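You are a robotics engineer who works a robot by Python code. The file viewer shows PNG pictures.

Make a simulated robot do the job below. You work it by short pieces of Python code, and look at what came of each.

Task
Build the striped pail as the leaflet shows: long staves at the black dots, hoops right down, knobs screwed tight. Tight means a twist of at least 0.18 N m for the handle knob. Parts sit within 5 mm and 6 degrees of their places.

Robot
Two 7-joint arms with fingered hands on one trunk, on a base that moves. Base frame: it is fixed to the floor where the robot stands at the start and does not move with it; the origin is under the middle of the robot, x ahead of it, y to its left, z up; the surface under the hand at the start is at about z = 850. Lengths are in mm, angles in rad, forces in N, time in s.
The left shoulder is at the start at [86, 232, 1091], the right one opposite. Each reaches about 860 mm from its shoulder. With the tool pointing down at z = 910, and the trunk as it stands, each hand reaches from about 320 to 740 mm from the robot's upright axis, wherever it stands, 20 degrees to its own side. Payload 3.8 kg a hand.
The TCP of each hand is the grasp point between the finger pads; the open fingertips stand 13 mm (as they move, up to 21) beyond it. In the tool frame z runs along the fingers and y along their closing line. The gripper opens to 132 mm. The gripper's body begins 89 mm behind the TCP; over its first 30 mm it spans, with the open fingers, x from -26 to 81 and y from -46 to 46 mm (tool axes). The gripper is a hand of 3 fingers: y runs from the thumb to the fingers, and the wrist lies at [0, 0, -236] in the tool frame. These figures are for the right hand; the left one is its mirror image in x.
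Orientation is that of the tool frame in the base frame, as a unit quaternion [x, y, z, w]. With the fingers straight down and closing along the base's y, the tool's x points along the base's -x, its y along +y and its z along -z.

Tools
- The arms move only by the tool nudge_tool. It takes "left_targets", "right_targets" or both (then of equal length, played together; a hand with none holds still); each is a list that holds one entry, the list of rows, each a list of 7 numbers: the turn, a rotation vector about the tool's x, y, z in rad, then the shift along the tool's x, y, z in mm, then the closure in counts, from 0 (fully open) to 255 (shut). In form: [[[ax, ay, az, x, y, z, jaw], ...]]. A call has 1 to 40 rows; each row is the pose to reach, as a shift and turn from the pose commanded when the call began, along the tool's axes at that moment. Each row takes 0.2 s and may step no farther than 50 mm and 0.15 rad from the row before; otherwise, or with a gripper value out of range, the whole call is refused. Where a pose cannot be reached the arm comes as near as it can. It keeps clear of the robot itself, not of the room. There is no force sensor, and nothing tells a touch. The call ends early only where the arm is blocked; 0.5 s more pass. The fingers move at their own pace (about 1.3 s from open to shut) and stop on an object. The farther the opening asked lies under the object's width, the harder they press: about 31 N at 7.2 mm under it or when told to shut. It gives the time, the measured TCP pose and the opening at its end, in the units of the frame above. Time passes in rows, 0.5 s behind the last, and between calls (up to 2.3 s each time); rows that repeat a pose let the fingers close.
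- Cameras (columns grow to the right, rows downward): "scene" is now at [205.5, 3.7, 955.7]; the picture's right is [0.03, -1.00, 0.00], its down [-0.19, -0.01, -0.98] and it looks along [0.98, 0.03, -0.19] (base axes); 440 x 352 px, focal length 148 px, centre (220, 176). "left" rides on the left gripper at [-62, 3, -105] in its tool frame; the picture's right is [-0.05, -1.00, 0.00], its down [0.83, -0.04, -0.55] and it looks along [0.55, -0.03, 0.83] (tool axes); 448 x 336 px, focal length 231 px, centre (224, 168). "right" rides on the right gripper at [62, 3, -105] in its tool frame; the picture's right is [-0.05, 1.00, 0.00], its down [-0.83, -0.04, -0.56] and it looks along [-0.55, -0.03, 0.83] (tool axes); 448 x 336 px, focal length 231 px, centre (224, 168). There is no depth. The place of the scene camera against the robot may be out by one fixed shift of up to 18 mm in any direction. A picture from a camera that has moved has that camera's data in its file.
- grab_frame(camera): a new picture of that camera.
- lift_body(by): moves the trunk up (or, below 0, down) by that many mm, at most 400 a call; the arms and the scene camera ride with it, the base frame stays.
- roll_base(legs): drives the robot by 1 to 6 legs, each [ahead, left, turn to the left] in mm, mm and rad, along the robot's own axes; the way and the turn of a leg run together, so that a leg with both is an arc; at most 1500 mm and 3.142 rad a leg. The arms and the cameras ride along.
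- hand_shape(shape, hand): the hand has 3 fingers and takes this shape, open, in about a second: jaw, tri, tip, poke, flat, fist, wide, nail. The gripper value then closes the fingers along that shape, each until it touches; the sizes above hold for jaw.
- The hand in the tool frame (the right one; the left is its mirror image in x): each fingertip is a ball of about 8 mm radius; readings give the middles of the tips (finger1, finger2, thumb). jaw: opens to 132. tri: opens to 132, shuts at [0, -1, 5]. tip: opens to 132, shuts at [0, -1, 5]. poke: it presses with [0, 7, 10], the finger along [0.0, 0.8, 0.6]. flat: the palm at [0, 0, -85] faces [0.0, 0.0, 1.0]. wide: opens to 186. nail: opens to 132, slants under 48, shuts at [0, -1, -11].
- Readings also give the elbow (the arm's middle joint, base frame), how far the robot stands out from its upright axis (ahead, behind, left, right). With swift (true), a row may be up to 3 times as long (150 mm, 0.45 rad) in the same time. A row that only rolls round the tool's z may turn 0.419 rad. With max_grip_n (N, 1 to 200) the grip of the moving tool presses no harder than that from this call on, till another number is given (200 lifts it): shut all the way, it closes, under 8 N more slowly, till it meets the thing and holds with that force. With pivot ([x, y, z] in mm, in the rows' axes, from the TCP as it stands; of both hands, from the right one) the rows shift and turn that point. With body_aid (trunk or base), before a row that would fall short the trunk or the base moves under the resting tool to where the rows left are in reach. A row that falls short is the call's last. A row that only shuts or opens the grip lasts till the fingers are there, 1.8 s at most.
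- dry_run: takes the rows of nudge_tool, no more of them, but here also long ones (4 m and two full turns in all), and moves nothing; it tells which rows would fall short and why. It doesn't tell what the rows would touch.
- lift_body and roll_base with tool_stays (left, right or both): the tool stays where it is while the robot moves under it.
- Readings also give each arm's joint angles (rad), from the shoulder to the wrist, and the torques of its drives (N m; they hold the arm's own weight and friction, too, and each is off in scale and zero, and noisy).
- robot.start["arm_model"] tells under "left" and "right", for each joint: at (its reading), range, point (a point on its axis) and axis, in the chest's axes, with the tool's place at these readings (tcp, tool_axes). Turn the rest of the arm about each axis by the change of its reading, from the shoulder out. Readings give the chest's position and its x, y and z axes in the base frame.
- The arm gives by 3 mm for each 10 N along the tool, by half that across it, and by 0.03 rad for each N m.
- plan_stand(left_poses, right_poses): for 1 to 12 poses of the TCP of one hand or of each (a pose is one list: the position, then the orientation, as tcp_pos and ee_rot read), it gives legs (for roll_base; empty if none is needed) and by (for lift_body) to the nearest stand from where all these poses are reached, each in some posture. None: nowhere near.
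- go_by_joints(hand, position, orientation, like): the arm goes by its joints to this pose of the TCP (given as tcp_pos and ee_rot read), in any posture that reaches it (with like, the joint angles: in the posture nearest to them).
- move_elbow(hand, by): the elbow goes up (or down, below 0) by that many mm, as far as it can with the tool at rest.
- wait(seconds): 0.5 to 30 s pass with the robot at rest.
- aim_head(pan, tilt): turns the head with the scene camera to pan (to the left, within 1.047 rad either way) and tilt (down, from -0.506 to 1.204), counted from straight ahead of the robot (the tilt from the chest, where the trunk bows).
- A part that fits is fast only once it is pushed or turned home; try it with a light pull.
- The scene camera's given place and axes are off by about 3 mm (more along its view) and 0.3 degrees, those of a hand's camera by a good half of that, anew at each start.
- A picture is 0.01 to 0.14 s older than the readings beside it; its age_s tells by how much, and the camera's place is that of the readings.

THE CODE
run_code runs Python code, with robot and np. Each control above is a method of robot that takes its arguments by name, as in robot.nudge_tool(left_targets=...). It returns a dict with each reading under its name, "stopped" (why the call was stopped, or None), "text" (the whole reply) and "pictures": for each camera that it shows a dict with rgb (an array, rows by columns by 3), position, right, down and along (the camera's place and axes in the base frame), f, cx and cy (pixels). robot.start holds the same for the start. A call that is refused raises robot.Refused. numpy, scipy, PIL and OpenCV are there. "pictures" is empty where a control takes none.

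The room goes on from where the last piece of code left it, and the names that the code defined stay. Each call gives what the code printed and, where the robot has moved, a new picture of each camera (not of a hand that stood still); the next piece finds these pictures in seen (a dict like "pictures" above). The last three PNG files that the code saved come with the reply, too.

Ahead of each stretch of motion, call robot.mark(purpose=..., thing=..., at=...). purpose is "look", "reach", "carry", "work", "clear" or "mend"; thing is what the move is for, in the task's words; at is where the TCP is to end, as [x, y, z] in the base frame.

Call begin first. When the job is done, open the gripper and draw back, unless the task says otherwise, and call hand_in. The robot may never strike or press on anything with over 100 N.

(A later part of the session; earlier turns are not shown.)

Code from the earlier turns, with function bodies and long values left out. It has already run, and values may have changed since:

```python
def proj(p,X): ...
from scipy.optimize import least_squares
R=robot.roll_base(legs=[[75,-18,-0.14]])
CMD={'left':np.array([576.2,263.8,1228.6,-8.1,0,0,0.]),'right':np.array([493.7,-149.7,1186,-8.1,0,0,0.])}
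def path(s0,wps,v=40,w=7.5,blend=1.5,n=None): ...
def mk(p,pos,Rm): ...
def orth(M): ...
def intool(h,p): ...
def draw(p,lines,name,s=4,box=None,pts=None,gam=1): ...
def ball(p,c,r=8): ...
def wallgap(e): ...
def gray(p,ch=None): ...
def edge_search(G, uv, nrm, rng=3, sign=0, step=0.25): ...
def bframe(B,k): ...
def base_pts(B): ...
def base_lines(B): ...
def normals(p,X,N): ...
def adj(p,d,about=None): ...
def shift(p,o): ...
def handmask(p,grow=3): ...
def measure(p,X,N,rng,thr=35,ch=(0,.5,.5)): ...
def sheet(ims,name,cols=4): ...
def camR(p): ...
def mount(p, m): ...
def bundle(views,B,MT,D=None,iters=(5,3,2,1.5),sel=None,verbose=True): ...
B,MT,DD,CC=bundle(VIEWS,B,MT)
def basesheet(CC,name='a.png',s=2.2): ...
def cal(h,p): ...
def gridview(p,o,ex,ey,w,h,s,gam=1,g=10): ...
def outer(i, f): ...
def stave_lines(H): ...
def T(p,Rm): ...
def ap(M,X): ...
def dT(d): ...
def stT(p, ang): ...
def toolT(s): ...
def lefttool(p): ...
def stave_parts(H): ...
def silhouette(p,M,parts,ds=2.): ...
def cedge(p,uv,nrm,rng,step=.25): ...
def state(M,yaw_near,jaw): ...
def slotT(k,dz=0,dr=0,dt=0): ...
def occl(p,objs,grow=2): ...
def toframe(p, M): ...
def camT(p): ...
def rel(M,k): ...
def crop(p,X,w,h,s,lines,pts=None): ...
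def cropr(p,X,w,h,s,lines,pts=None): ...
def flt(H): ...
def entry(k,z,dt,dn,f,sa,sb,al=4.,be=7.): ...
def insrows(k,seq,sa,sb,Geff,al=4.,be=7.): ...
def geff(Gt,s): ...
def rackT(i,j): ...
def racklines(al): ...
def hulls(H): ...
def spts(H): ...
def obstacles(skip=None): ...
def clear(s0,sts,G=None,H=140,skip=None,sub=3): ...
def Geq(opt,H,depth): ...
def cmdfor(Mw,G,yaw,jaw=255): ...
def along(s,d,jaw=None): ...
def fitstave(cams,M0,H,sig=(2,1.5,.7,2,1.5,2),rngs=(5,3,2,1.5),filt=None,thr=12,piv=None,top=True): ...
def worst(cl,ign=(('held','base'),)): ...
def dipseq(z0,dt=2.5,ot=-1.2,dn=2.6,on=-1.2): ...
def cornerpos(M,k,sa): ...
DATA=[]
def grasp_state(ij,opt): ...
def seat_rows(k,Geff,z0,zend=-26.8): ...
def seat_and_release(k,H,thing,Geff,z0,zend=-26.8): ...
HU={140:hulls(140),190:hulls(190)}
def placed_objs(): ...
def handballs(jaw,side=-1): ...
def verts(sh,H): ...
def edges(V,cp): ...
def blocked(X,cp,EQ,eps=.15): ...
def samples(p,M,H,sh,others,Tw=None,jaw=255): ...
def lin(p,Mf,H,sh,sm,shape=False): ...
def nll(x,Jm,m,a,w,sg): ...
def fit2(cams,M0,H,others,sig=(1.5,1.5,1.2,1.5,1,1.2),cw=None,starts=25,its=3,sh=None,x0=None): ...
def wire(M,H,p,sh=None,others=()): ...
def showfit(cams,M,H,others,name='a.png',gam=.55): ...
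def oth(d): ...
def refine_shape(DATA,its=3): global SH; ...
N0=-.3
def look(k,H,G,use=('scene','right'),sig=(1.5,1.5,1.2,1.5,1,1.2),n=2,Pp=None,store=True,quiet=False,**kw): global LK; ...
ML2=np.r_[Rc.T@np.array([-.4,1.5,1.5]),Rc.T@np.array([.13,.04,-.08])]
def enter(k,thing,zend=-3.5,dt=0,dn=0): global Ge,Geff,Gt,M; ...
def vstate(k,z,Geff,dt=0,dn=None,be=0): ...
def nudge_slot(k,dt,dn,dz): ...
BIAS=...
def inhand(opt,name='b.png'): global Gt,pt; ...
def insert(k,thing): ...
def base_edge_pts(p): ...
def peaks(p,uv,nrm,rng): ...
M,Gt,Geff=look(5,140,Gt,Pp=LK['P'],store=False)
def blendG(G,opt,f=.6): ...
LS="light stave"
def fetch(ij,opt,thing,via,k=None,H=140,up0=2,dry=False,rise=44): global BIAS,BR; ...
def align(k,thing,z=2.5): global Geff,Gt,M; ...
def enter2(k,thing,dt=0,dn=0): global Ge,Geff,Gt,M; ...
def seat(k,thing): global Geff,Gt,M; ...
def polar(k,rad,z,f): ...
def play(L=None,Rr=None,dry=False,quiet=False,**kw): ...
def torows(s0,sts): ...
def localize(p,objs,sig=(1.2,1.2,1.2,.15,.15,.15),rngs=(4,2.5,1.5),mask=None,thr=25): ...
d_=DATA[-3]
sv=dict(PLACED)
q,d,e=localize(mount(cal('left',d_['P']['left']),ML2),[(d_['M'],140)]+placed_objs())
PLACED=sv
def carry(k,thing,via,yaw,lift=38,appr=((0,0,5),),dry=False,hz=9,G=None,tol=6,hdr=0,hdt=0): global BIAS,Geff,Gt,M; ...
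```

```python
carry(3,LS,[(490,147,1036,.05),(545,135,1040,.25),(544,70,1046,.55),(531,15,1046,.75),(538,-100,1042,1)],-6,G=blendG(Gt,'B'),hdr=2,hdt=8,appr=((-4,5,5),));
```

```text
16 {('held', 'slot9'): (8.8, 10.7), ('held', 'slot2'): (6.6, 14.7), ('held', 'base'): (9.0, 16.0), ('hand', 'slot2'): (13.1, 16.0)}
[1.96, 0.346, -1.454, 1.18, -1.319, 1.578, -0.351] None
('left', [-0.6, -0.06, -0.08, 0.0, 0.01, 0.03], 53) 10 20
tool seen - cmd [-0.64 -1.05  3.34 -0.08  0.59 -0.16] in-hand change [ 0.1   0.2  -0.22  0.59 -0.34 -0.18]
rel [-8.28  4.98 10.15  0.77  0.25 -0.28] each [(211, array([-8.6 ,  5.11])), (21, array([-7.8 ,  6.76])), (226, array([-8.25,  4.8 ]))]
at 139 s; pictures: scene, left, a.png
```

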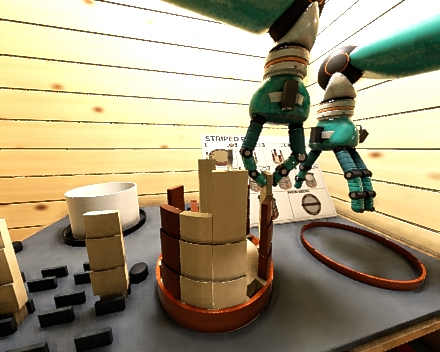

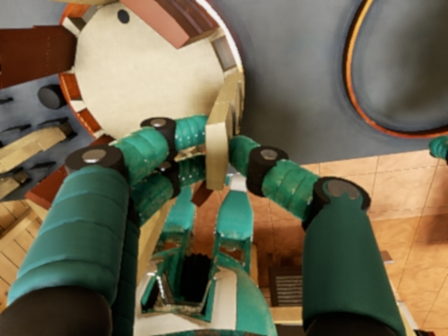

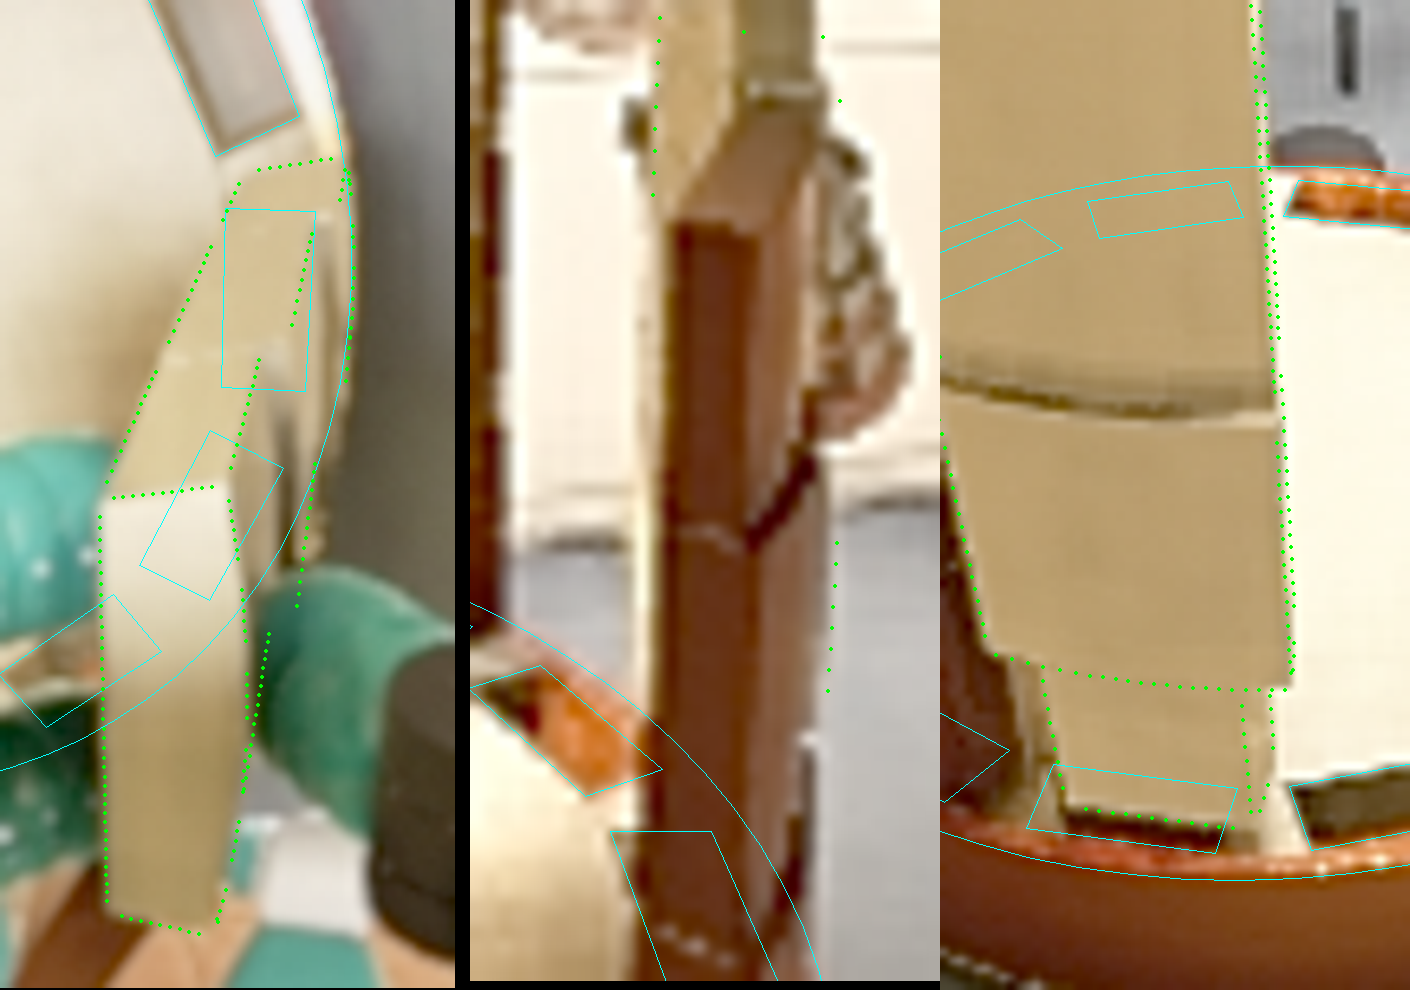

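```python
def align(k,thing,z=2.5):
    global M,Gt,Geff
    e=rel(M,k);z0=e[2]
    if e[1]>10: seq=[(0,e[1]*.6,max(z0-1,6)),(0,e[1]*.25,5.5),(0,N0+.3,4.2),(0,N0,z)]
    else: seq=[(e[0]*.35,N0+(e[1]-N0)*.35,max(z0-2,z+3)),(0,N0,z+1.7),(0,N0,z)]
    pl=np.array([vstate(k,zz,Geff,dt,dn) for dt,dn,zz in seq])
    robot.mark(purpose="carry",thing=thing,at=[float(v) for v in pl[-1,:3]])
    play(pl,quiet=True)
    M,Gt,Geff=look(k,140,Gt,sig=(.5,.5,.5,.8,.4,.5))
if insert(3,LS):
    if fetch((2,5),'A',(LS,LS),[(524,-100,1050,.2),(500,45,1048,.85)],3):
        carry(8,LS,[(545,84,1040,.3),(600,60,1046,.62),polar(8.3,122,1046,.92)],-58,G=blendG(Gt,'A'),hdr=18,appr=((4,0,6),))
```

```text
('left', [-1.36, 0.26, 0.51, 0.05, 0.08, 0.05], 52) 10 22
tool seen - cmd [-0.36 -0.89  3.34 -0.4   0.38 -0.17] in-hand change [ 0.02 -0.06 -0.21 -0.07  0.34 -0.12]
rel [-0.47 -0.75  2.29 -0.07  0.13 -0.43] each [(213, array([-1.19, -0.69])), (29, array([-0.55, -1.05])), (170, array([-0.01, -0.74]))]
enter tau [22.99, 5.34, 6.16, -3.61] -> [23.69, 4.73, 6.29, -4.08]
('left', [-1.16, -0.45, 0.47, 0.03, 0.08, 0.04], 51) 10 23
tool seen - cmd [-0.77 -1.32  3.08 -0.35  0.4  -0.12] in-hand change [ 0.02 -0.01  0.05  0.15  0.11 -0.02]
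rel [ 0.06  0.33 -4.71  0.02  0.25 -0.39] each [(213, array([-0.61,  0.35])), (23, array([0.01, 0.16])), (162, array([0.83, 0.06]))]
seat: z err 3.5885664289479564 tau [19.47, 3.28, 4.59, -3.23]
rel [ -0.01   0.24 -23.22   0.09  -0.12   0.23] each [(203, array([-0.15,  0.35])), (23, array([-0.12, -0.17])), (111, array([0.03, 2.11]))]
17 {('hand', 'slot2'): (11.2, 0.0), ('hand', 'slot3'): (6.7, 1.7), ('hand', 'rack25'): (8.3, 15.7)}
grasp err [-1.12 -0.05  0.03] open 14.6 q [1.892, 1.131, -1.667, 1.958, -1.239, 1.302, 1.381] None
in hand [-0.34  1.38 -0.79  0.61 -0.63 -0.03] [ -1.04  -5.92 132.59] tips [[-11.6, 11.2, 3.3], [11.4, 12.1, 3.1], [0.1, -10.1, 0.4]]
23 {('hand', 'slot7'): (7.1, 22.0), ('held', 'slot7'): (5.1, 23.0), ('held', 'slot9'): (4.8, 22.7), ('held', 'base'): (9.0, 23.0), ('hand', 'slot9'): (12.9, 23.0)}
[1.836, 0.7, -1.447, 1.293, -1.398, 1.545, -1.468] None
('left', [-0.51, 1.39, 0.61, 0.1, 0.05, -0.07], 43) 11 24
tool seen - cmd [ 0.61 -0.35  3.04 -0.1   0.49  0.12] in-hand change [ 0.23 -0.46  0.68 -0.87  0.22  0.53]
rel [ 1.67 16.5  10.74 -0.76 -0.27  0.43] each [(229, array([ 1.91, 16.57])), (18, array([ 0.27, 17.27])), (18, array([ 0.82, 15.56]))]
at 154 s; pictures: scene, left, b.png, a.png
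```

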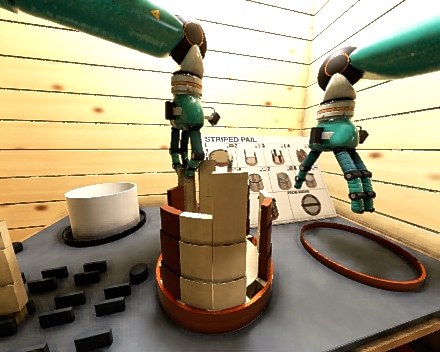

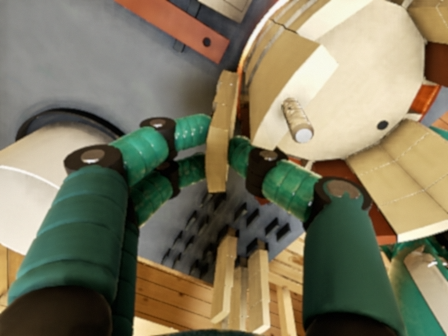

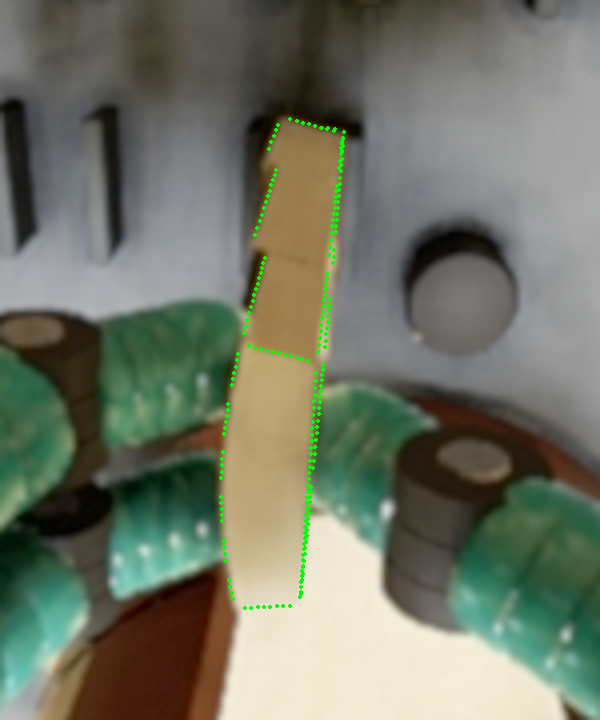

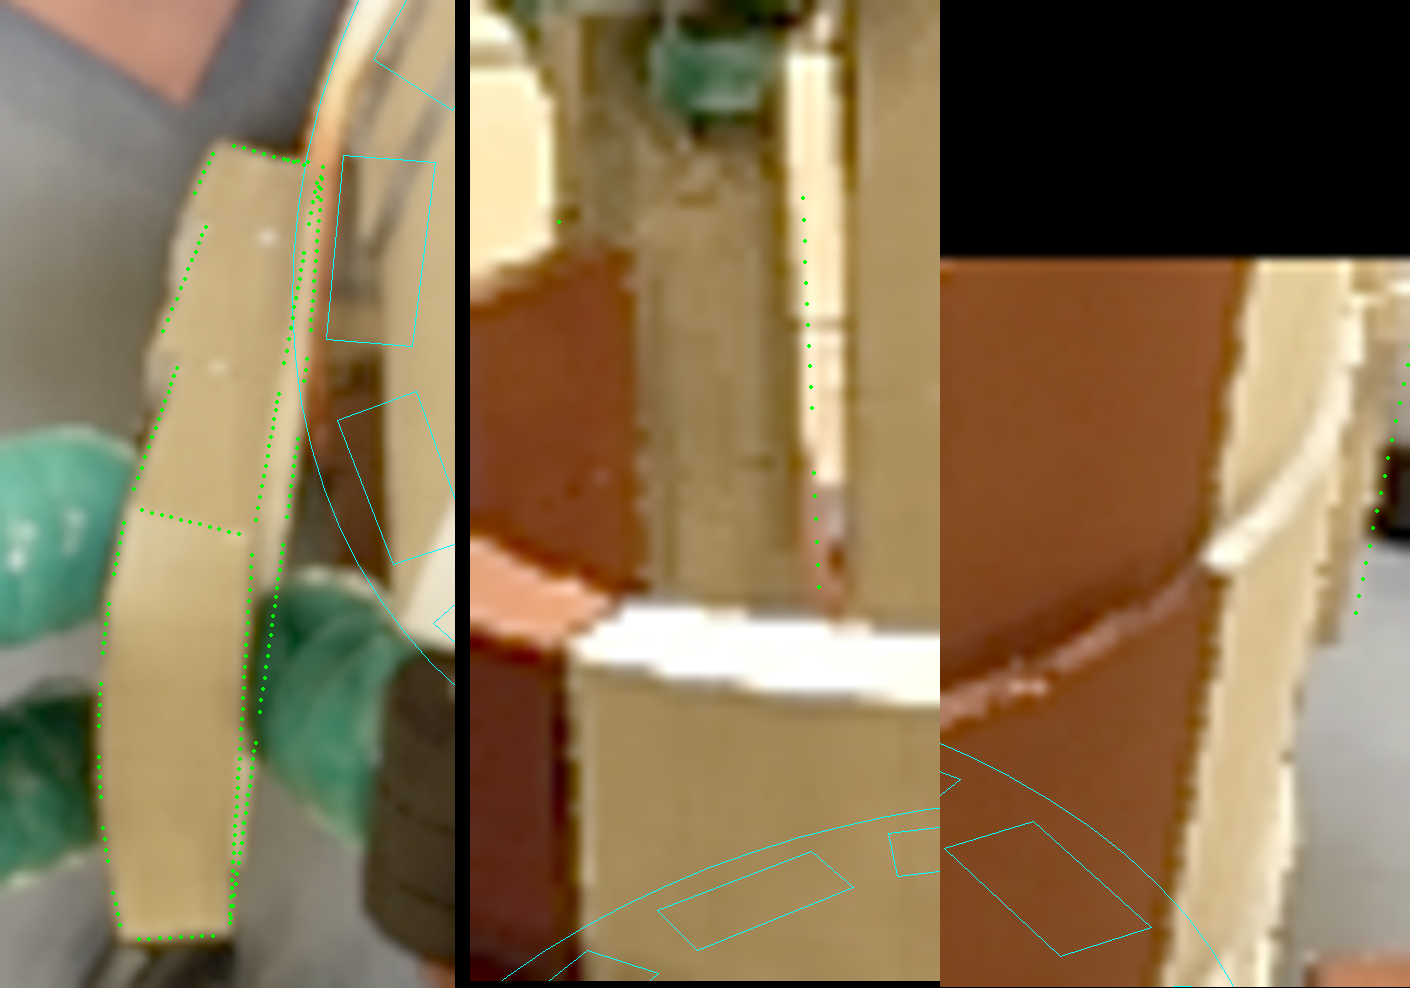

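```python
c_prev=LK['cams'][0];Mp=M.copy()
align(8,LS)
def locview(name='b.png',c0=None,Mh=None):
    c0=c0 or LK['cams'][0];Mh=M if Mh is None else Mh
    q,d,e=localize(c0,[(Mh,140)]+placed_objs(),rngs=(1.5,))
    return draw(c0,[(l,(0,255,255)) for l in base_lines(B)],name,4,(130,0,448,190),pts=e,gam=.7)
sheet([locview(None,c_prev,Mp),locview(None)],'b.png',1)
```

```text
('left', [0.05, 1.83, 1.34, 0.16, 0.04, -0.05], 47) 11 24
tool seen - cmd [ 0.84 -0.46  4.39 -0.12  0.58  0.09] in-hand change [ 0.03  0.02  0.07 -0.2   0.01  0.26]
rel [ 0.4  -0.62  3.91 -0.23 -0.08  0.24] each [(60, array([ 0.34, -0.75])), (0, array([ 0.4 , -0.62])), (0, array([ 0.4 , -0.62]))]
at 155 s; pictures: scene, left, a.png, b.png
```

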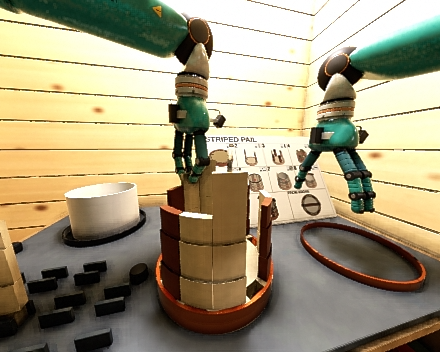

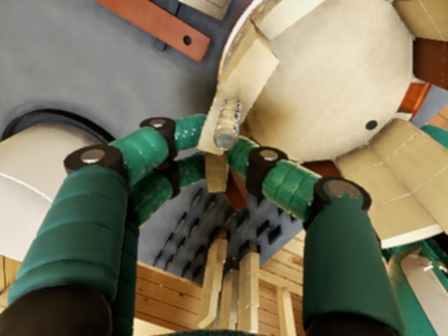

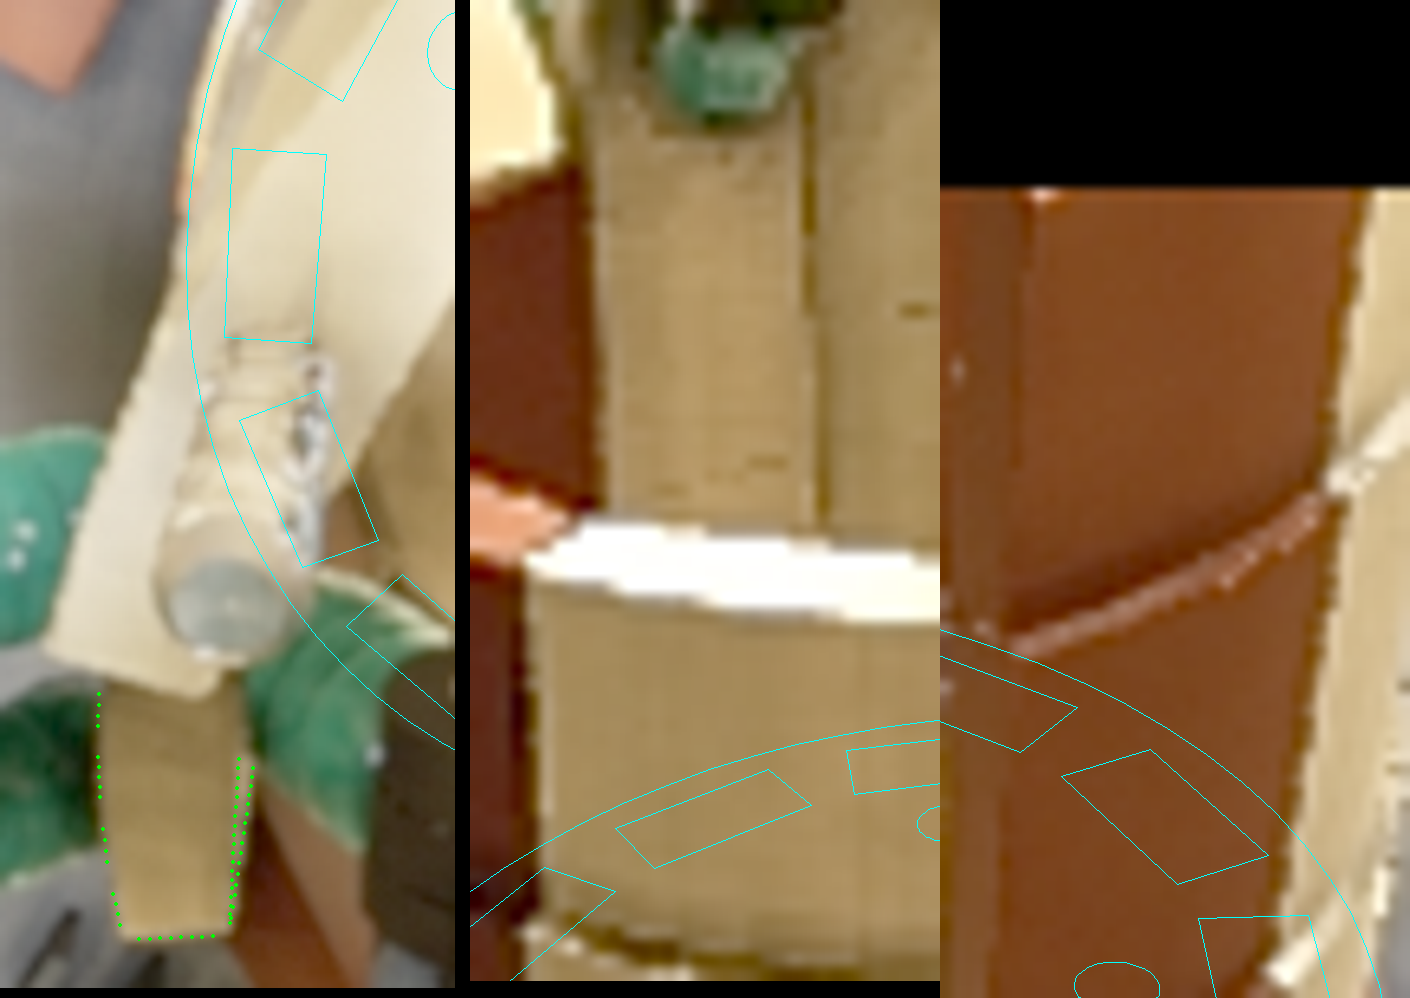

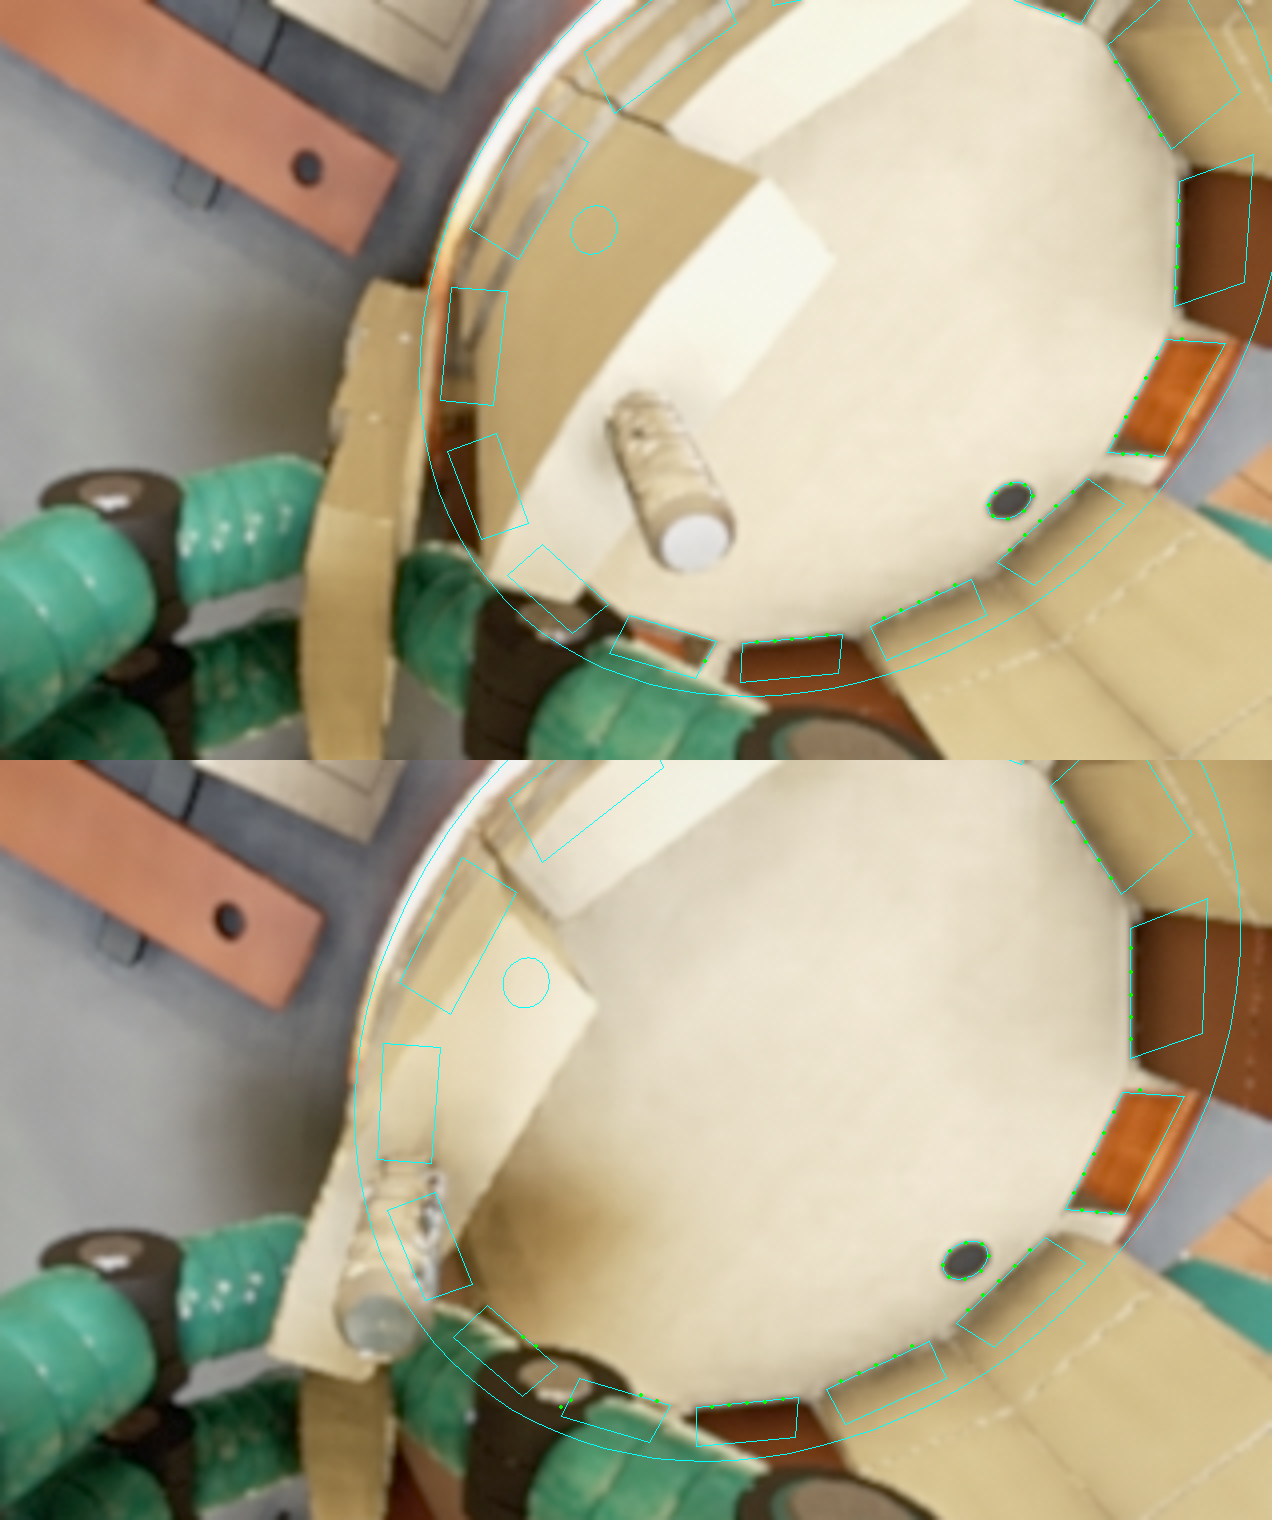

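```python
if enter2(8,LS) and seat(8,LS):
    if fetch((2,3),'B',(LS,LS),[(590,15,1052,.1),(495,180,1048,.95)],8,up0=3):
        carry(4,LS,[(535,195,1036,.05),(548,130,1040,.2),(543,70,1046,.4),(531,15,1060,.55),(536,-70,1150,.8),polar(4,100,1150,.97),polar(4,112,1110,1)],19.5,G=blendG(Gt,'B'),hdr=18,appr=((2,0,6),),dry=True)
```

```text
enter tau [24.25, 3.8, 6.82, -3.99] -> [23.94, 3.74, 6.58, -3.28]
('left', [-0.04, 0.44, 1.14, 0.04, 0.04, -0.05], 42) 11 24
tool seen - cmd [ 0.25 -0.38  3.64 -0.09  0.74 -0.02] in-hand change [ 0.11 -0.03 -0.04  0.07  0.01  0.03]
rel [ 0.12 -0.92 -5.3  -0.28 -0.23  0.3 ] each [(22, array([ 0.06, -0.78])), (0, array([ 0.12, -0.92])), (0, array([ 0.12, -0.92]))]
seat: z err 6.683635421984832 tau [17.98, 3.09, 3.83, -2.25]
rel [  1.48   0.6  -21.82   0.28  -0.07  -0.22] each [(0, array([1.48, 0.6 ])), (0, array([1.48, 0.6 ])), (0, array([1.48, 0.6 ]))]
at 157 s; pictures: scene, left, a.png
```

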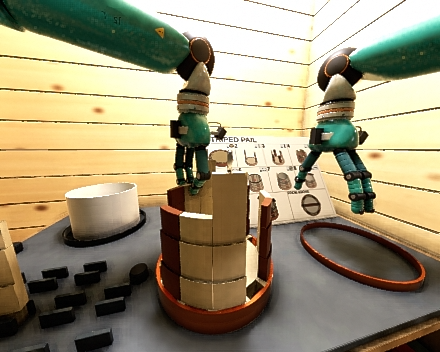

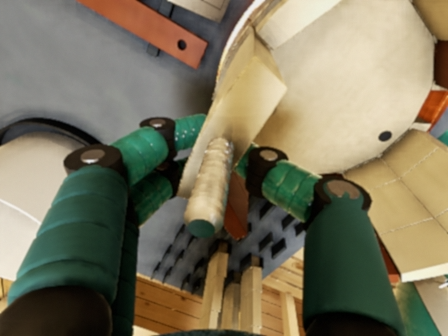

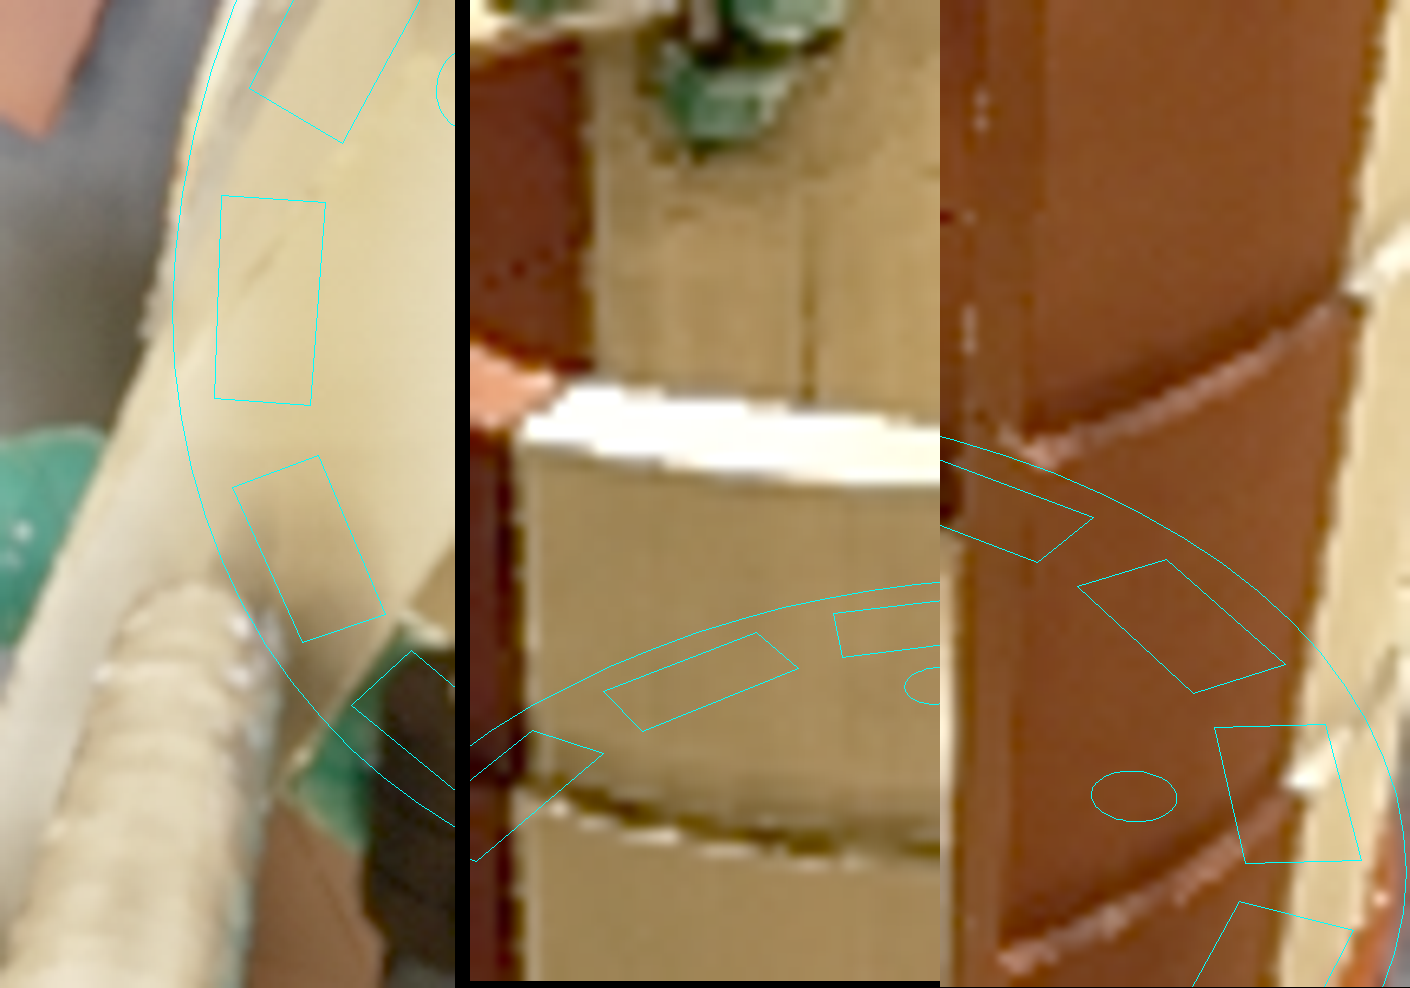

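```python
for d_ in DATA:
    if 'Tw' in d_ and rel(d_['M'],d_['k'])[2]<-20: print(d_['k'],round(d_['Tw'][2,3],1),rel(d_['M'],d_['k'])[2].round(1))
if LK['Tw'][2,3]<1005:
    if fetch((2,3),'B',(LS,LS),[(590,15,1052,.1),(495,180,1048,.95)],8,up0=4):
        carry(4,LS,[(535,195,1036,.05),(548,130,1040,.2),(543,70,1046,.4),(531,15,1070,.55),(540,-70,1152,.8),polar(4,100,1152,.97),polar(4,114,1110,1)],19.5,G=blendG(Gt,'B'),hdr=18,appr=((2,0,6),),dry=True)
```

```text
2 1003.1 -24.3
12 1001.6 -24.8
9 1001.0 -24.7
5 1001.7 -25.2
13 1002.0 -24.4
6 1003.9 -23.2
3 1001.0 -23.2
8 1003.0 -21.8
12 {('hand', 'slot7'): (2.1, 0.0), ('hand', 'slot9'): (7.3, 0.0), ('hand', 'slot8'): (8.1, 1.3), ('hand', 'rack23'): (7.7, 12.0), ('hand', 'rack13'): (8.1, 11.0)}
NOT RUN
at 157 s; pictures: none, as the robot has not moved
```

```python
def worst(cl,ign=(('held','base'),)): return min([v[0] for k,v in cl.items() if k not in ign and not (v[1]<.5 and v[0]>1.5)]+[99])
if fetch((2,3),'B',(LS,LS),[(590,15,1052,.1),(495,180,1048,.95)],8,up0=4):
    carry(4,LS,[(535,195,1036,.05),(548,130,1040,.2),(543,70,1046,.4),(531,15,1070,.55),(540,-70,1152,.8),polar(4,100,1152,.97),polar(4,114,1110,1)],19.5,G=blendG(Gt,'B'),hdr=18,appr=((2,0,6),),dry=True)
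```

```text
12 {('hand', 'slot7'): (2.1, 0.0), ('hand', 'slot9'): (7.3, 0.0), ('hand', 'slot8'): (8.1, 1.3), ('hand', 'rack23'): (7.7, 12.0), ('hand', 'rack13'): (8.1, 11.0)}
grasp err [-2.01  0.34 -0.22] open 14.0 q [1.614, 1.536, -1.428, 2.244, -1.482, 1.358, -1.829] None
in hand [-2.27  0.4   1.31  0.88 -0.68  1.01] [ -0.79 -12.81 130.08] tips [[-12.6, 12.1, 3.6], [12.2, 10.9, 3.8], [-1.0, -9.9, 1.0]]
20 {('hand', 'rack13'): (10.9, 0.0), ('held', 'slot9'): (9.3, 10.3), ('held', 'slot5'): (5.1, 20.0), ('held', 'slot3'): (5.1, 20.0), ('held', 'base'): (9.0, 20.0), ('hand', 'slot5'): (13.0, 20.0), ('hand', 'slot3'): (12.7, 20.0)}
NOT RUN
at 163 s; pictures: scene, left, b.png
```

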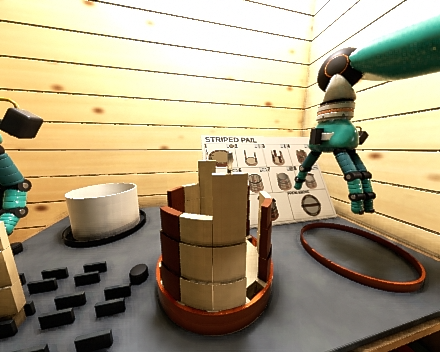

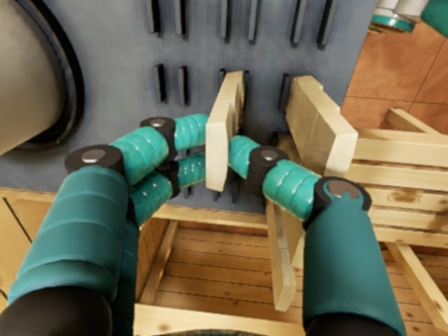

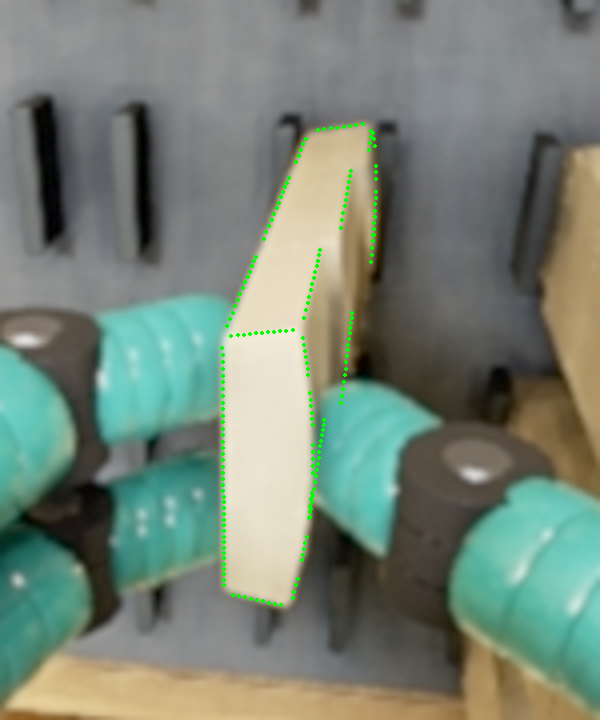

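```python
def carry(k,thing,via,yaw,lift=38,appr=((0,0,5),),dry=False,hz=9,G=None,tol=6,hdr=0,hdt=0):
    global M,Gt,Geff,BIAS
    G=Gt if G is None else G
    s=CMD['left'].copy();BIAS=np.array([-.3,-.3,2.2])
    hov=cmdfor(slotT(k,hz,hdr,hdt),G,yaw);c,n,t=bframe(B,k)
    wps=[along(s,lift)]
    for w in via:
        wps.append([w[0],w[1],w[2],*(s[3:6]+(hov[3:6]-s[3:6])*w[3]),255])
        if len(w)>4: wps[-1][5]=w[4]
    for dr,dt_,dz in appr: wps.append(hov+np.r_[dr*n+dt_*t+[0,0,dz],0,0,0,0])
    mv=np.vstack([[along(s,8)],path(along(s,8),wps+[hov],v=40,w=8.2,blend=1.5)])
    cl=clear(s,mv,G,140);print(len(mv),cl)
    ign=[('held','base')]+[('held','slot%d'%((k+d)%14)) for d in(-1,1)]
    if dry or worst(cl,ign)<tol or worst(cl)<3.5: print('NOT RUN');return False
    robot.mark(purpose="carry",thing=thing,at=[float(v) for v in hov[:3]])
    play(mv,quiet=True);print(R['left_joint angles'],R['stopped'])
    M,Gt,Geff=look(k,140,G,sig=(1.5,1.5,1.2,1.5,1,1.5))
    return True
carry(4,LS,[(500,170,1085,.12),(522,70,1152,.45,3),(545,-80,1152,.9,0),(*polar(4,104,1150,1),0),(*polar(4,106,1085,1),1.5)],19.5,G=blendG(Gt,'B'),hdr=16,appr=((0,0,6),));
```

```text
20 {('hand', 'rack13'): (11.1, 0.0), ('held', 'slot5'): (4.6, 19.7), ('held', 'slot3'): (4.6, 20.0), ('held', 'base'): (9.0, 20.0), ('hand', 'slot5'): (13.0, 20.0), ('hand', 'slot3'): (12.7, 20.0)}
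[1.997, 0.239, -1.573, 0.874, -1.192, 1.573, -0.101] None
('left', [-0.07, -1.13, -0.47, -0.11, 0.01, 0.02], 30) 11 1
tool seen - cmd [-1.12 -0.47  3.67 -0.13  0.67 -0.61] in-hand change [ 0.55 -0.17 -1.43  1.01 -0.06 -0.08]
rel [ 0.   19.36  9.12  1.64  0.6  -0.23] each [(213, array([-0.84, 19.73])), (31, array([-0.28, 18.78])), (220, array([ 0.53, 19.69]))]
at 167 s; pictures: scene, left, a.png
```

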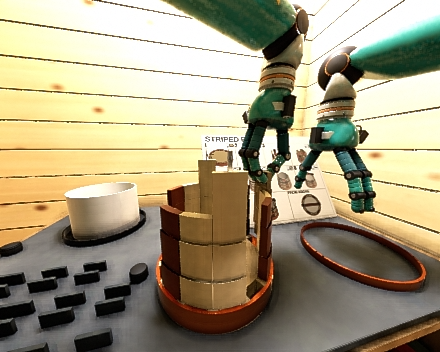

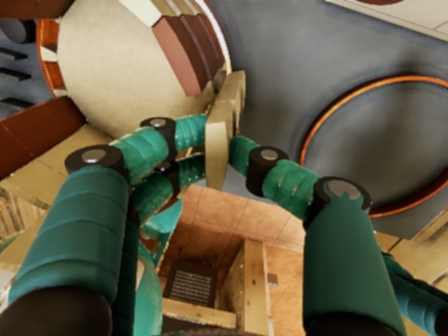

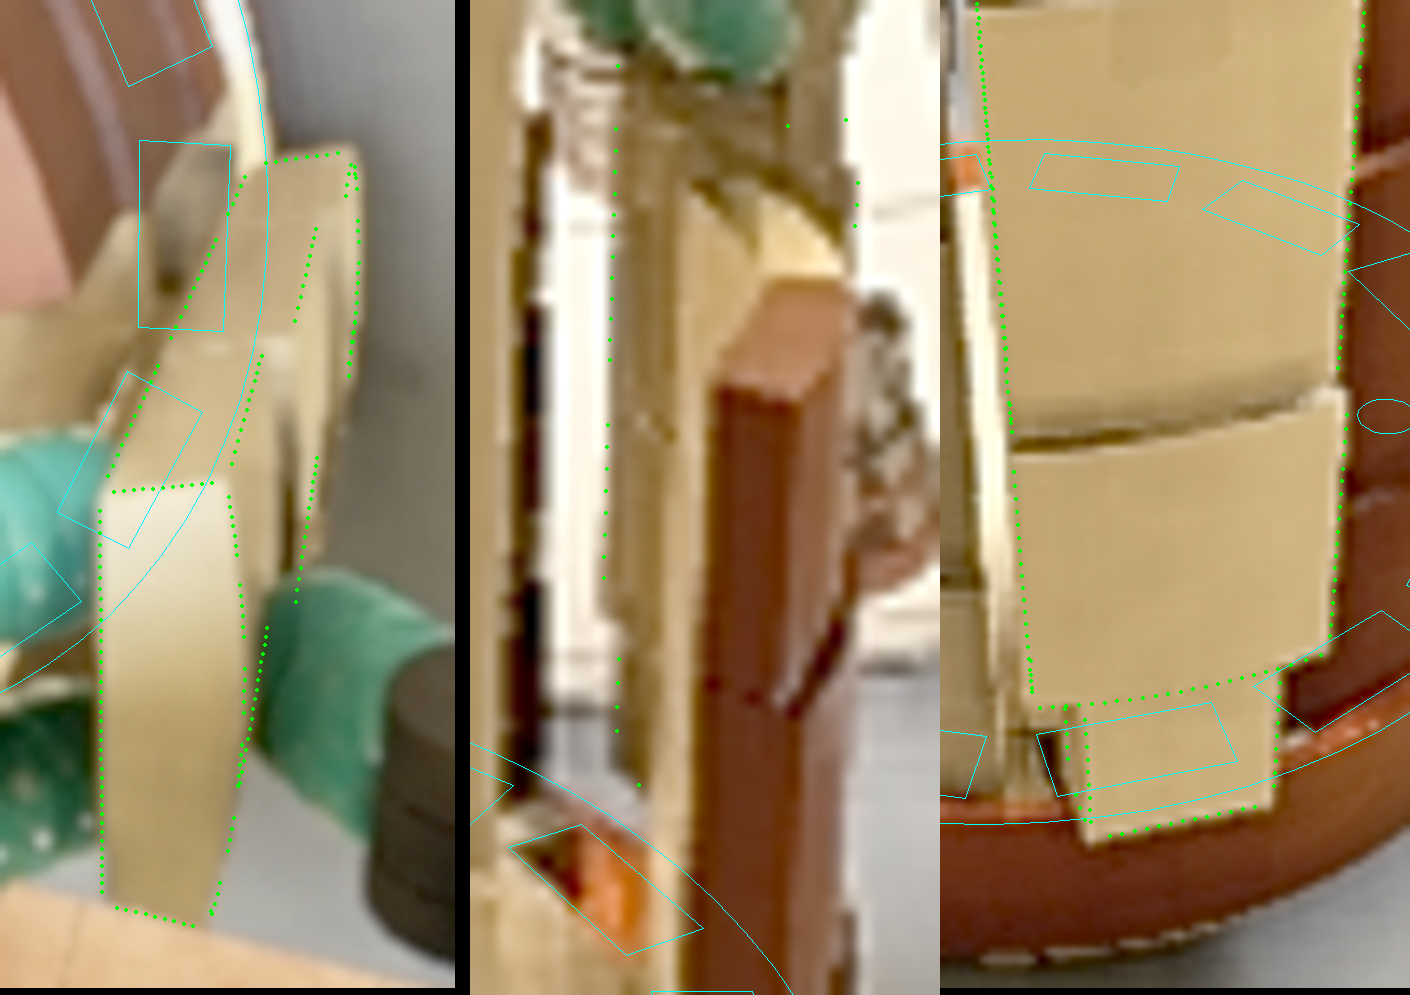

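```python
rc=[d_['cams'][2] for d_ in DATA if 'Tw' in d_][2:16]
ps=np.array([c['position'] for c in rc]);print(ps.mean(0),ps.std(0), np.array([proj(c,[565,-150,893]) for c in rc]).std(0))
RC=(ps.mean(0),orth(sum(camR(c) for c in rc)))
_loc=localize
def localize(p,objs,sig=(1.2,1.2,1.2,.15,.15,.15),**kw):
    if RC is not None and p['f']>200 and np.linalg.norm(np.array(p['position'])-RC[0])<6:
        return _loc(mk(p,*RC),objs,sig=(.2,.2,.2,.03,.03,.03),**kw)
    return _loc(p,objs,sig=sig,**kw)
M,Gt,Geff=look(4,140,Gt,Pp=LK['P'],store=False)
if insert(4,LS):
    if fetch((1,3),'A',(LS,LS),[(545,-100,1052,.15),(500,40,1052,.6),(424,170,1046,.97)],4,up0=3):
        carry(1,LS,[(412,130,1036,.05),polar(12.6,135,1046,.1),polar(13.3,130,1085,.2),polar(14,128,1106,.45),polar(14.85,120,1090,.95)],122,G=blendG(Gt,'A'),hdr=18,appr=((5,0,20),(1,0,5)),dry=True)
```

```text
[ 583.32 -367.81 1094.01] [0.11 0.13 0.22] [0.03 0.09]
('left', [-0.07, -1.13, -0.47, -0.11, 0.01, 0.02], 30) 11 0
tool seen - cmd [-1.12 -0.47  3.67 -0.13  0.67 -0.61] in-hand change [-0.03  0.01 -0.01  0.04  0.06 -0.01]
rel [-0.16 19.46  9.11  1.67  0.66 -0.24] each [(213, array([-0.84, 19.73])), (31, array([-0.41, 18.89])), (219, array([ 0.22, 19.77]))]
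('left', [-0.64, -0.15, 0.2, -0.01, 0.05, 0.03], 27) 6 0
tool seen - cmd [-0.32 -0.23  3.48 -0.21  0.43 -0.24] in-hand change [ 0.03  0.    0.27  0.02 -0.42  0.05]
rel [ 0.69 -1.18  2.57 -0.36 -0.65  0.01] each [(170, array([-1.05, -0.25])), (8, array([ 0.7 , -1.34])), (86, array([ 0.42, -1.59]))]
enter tau [24.98, 5.03, 5.26, -5.08] -> [23.98, 5.75, 4.88, -4.41]
('left', [-0.49, -0.43, 0.09, -0.03, 0.04, 0.03], 27) 6 0
tool seen - cmd [ 0.23 -0.82  3.44 -0.21  0.36 -0.19] in-hand change [ 0.06 -0.09 -0.1  -0.17 -0.04 -0.  ]
rel [ 0.07 -0.23 -4.63 -0.58 -0.77 -0.  ] each [(166, array([-0.41, -0.06])), (5, array([1.76, 1.76])), (129, array([-0.31, -0.32]))]
seat: z err 3.4818051181217697 tau [20.3, 4.08, 3.81, -4.11]
rel [ -0.02   0.33 -23.36   0.02  -0.17  -0.07] each [(122, array([-0.21,  0.28])), (0, array([-0.02,  0.33])), (18, array([1.22, 1.92]))]
15 {('hand', 'slot5'): (11.4, 1.0), ('hand', 'slot3'): (10.3, 0.0), ('hand', 'slot4'): (5.4, 1.7), ('hand', 'rack13'): (8.3, 13.7)}
grasp err [-1.18 -1.6  -2.27] open 12.8 q [2.019, 1.55, -1.89, 2.309, -1.281, 1.243, 1.278] None
in hand [ 1.    1.05  0.22  0.61 -0.52 -0.2 ] [ -2.13  -6.17 131.57] tips [[-12.4, 10.9, 4.0], [12.0, 10.9, 4.2], [-0.2, -9.6, 1.9]]
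15 {('hand', 'rack12'): (13.4, 0.0), ('hand', 'slot0'): (7.5, 12.7), ('held', 'slot0'): (5.1, 15.0), ('held', 'slot2'): (5.1, 15.0), ('held', 'base'): (9.0, 15.0), ('hand', 'slot2'): (11.7, 15.0)}
NOT RUN
at 177 s; pictures: scene, left, a.png, b.png
```

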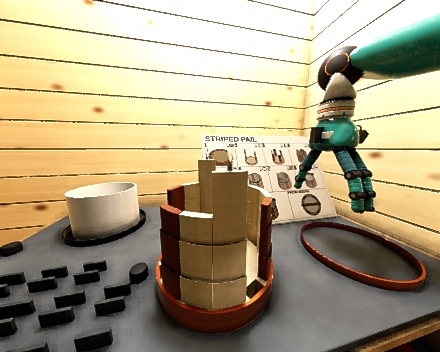

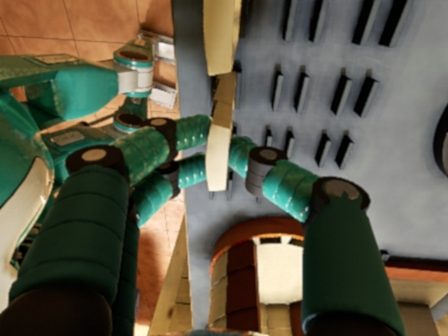

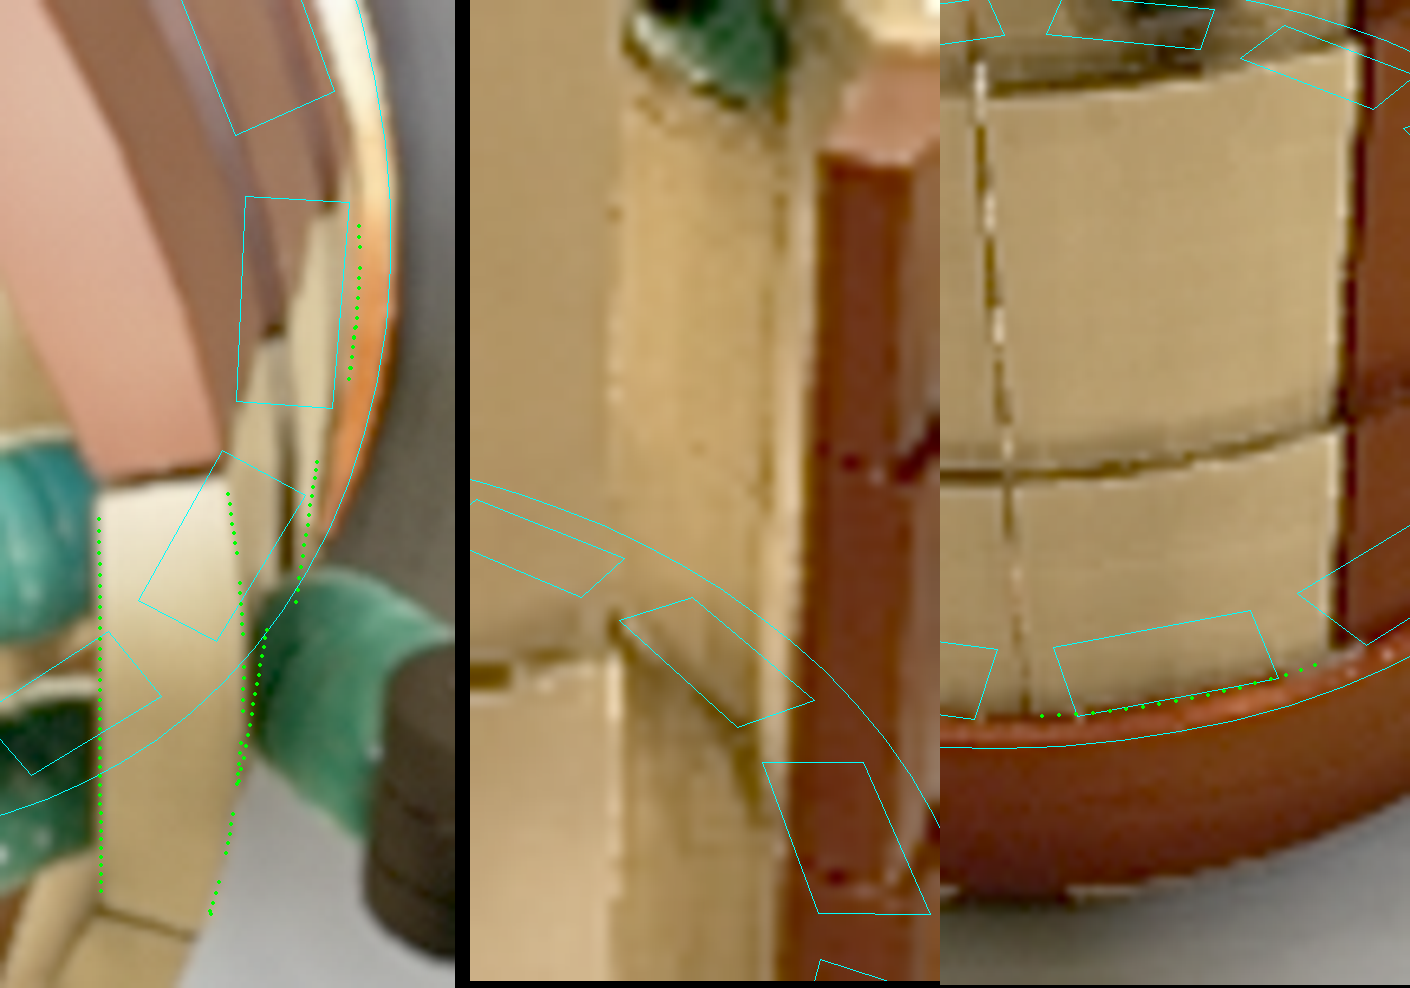

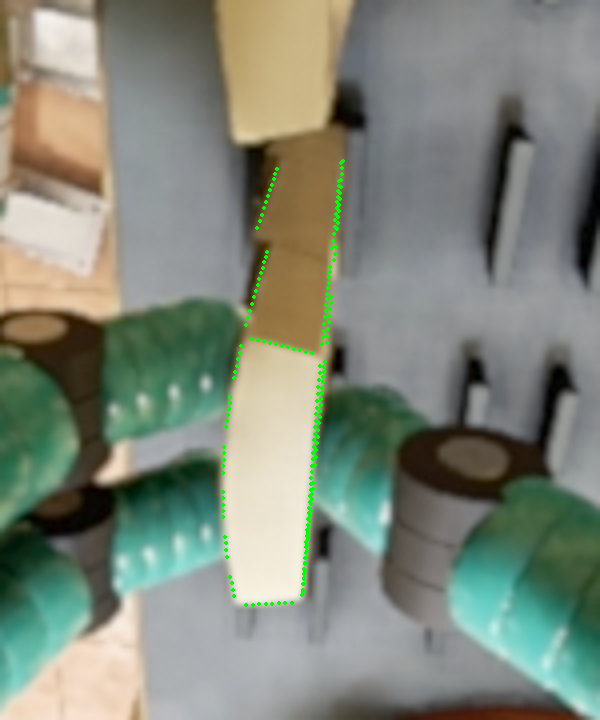

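```python
import inspect
ok=carry(1,LS,[(412,130,1036,.05),polar(12.6,135,1046,.1),polar(13.3,130,1085,.2),polar(14,128,1106,.45),polar(14.85,120,1090,.95)],122,G=blendG(Gt,'A'),hdr=18,appr=((5,0,20),(1,0,5)))
print(ok,rel(M,1))
```

```text
15 {('hand', 'rack12'): (13.4, 0.0), ('hand', 'slot0'): (7.5, 12.7), ('held', 'slot0'): (5.1, 15.0), ('held', 'slot2'): (5.1, 15.0), ('held', 'base'): (9.0, 15.0), ('hand', 'slot2'): (11.7, 15.0)}
[2.199, 0.586, -1.761, 1.677, -0.974, 1.148, 2.03] None
('left', [-0.43, -0.35, 0.61, -0.05, -0.02, 0.03], 39) 0 0
tool seen - cmd [-2.19 -0.39  3.91 -0.35 -0.37 -0.21] in-hand change [-0.69 -0.06 -1.15 -0.52 -0.2  -0.28]
rel [-0.17 17.99  9.57 -0.72  0.17 -0.62] each [(229, array([ 0.18, 18.3 ])), (183, array([ 0.11, 18.43])), (192, array([-1.69, 17.62]))]
True [-0.17 17.99  9.57 -0.72  0.17 -0.62]
at 181 s; pictures: scene, left, a.png
```

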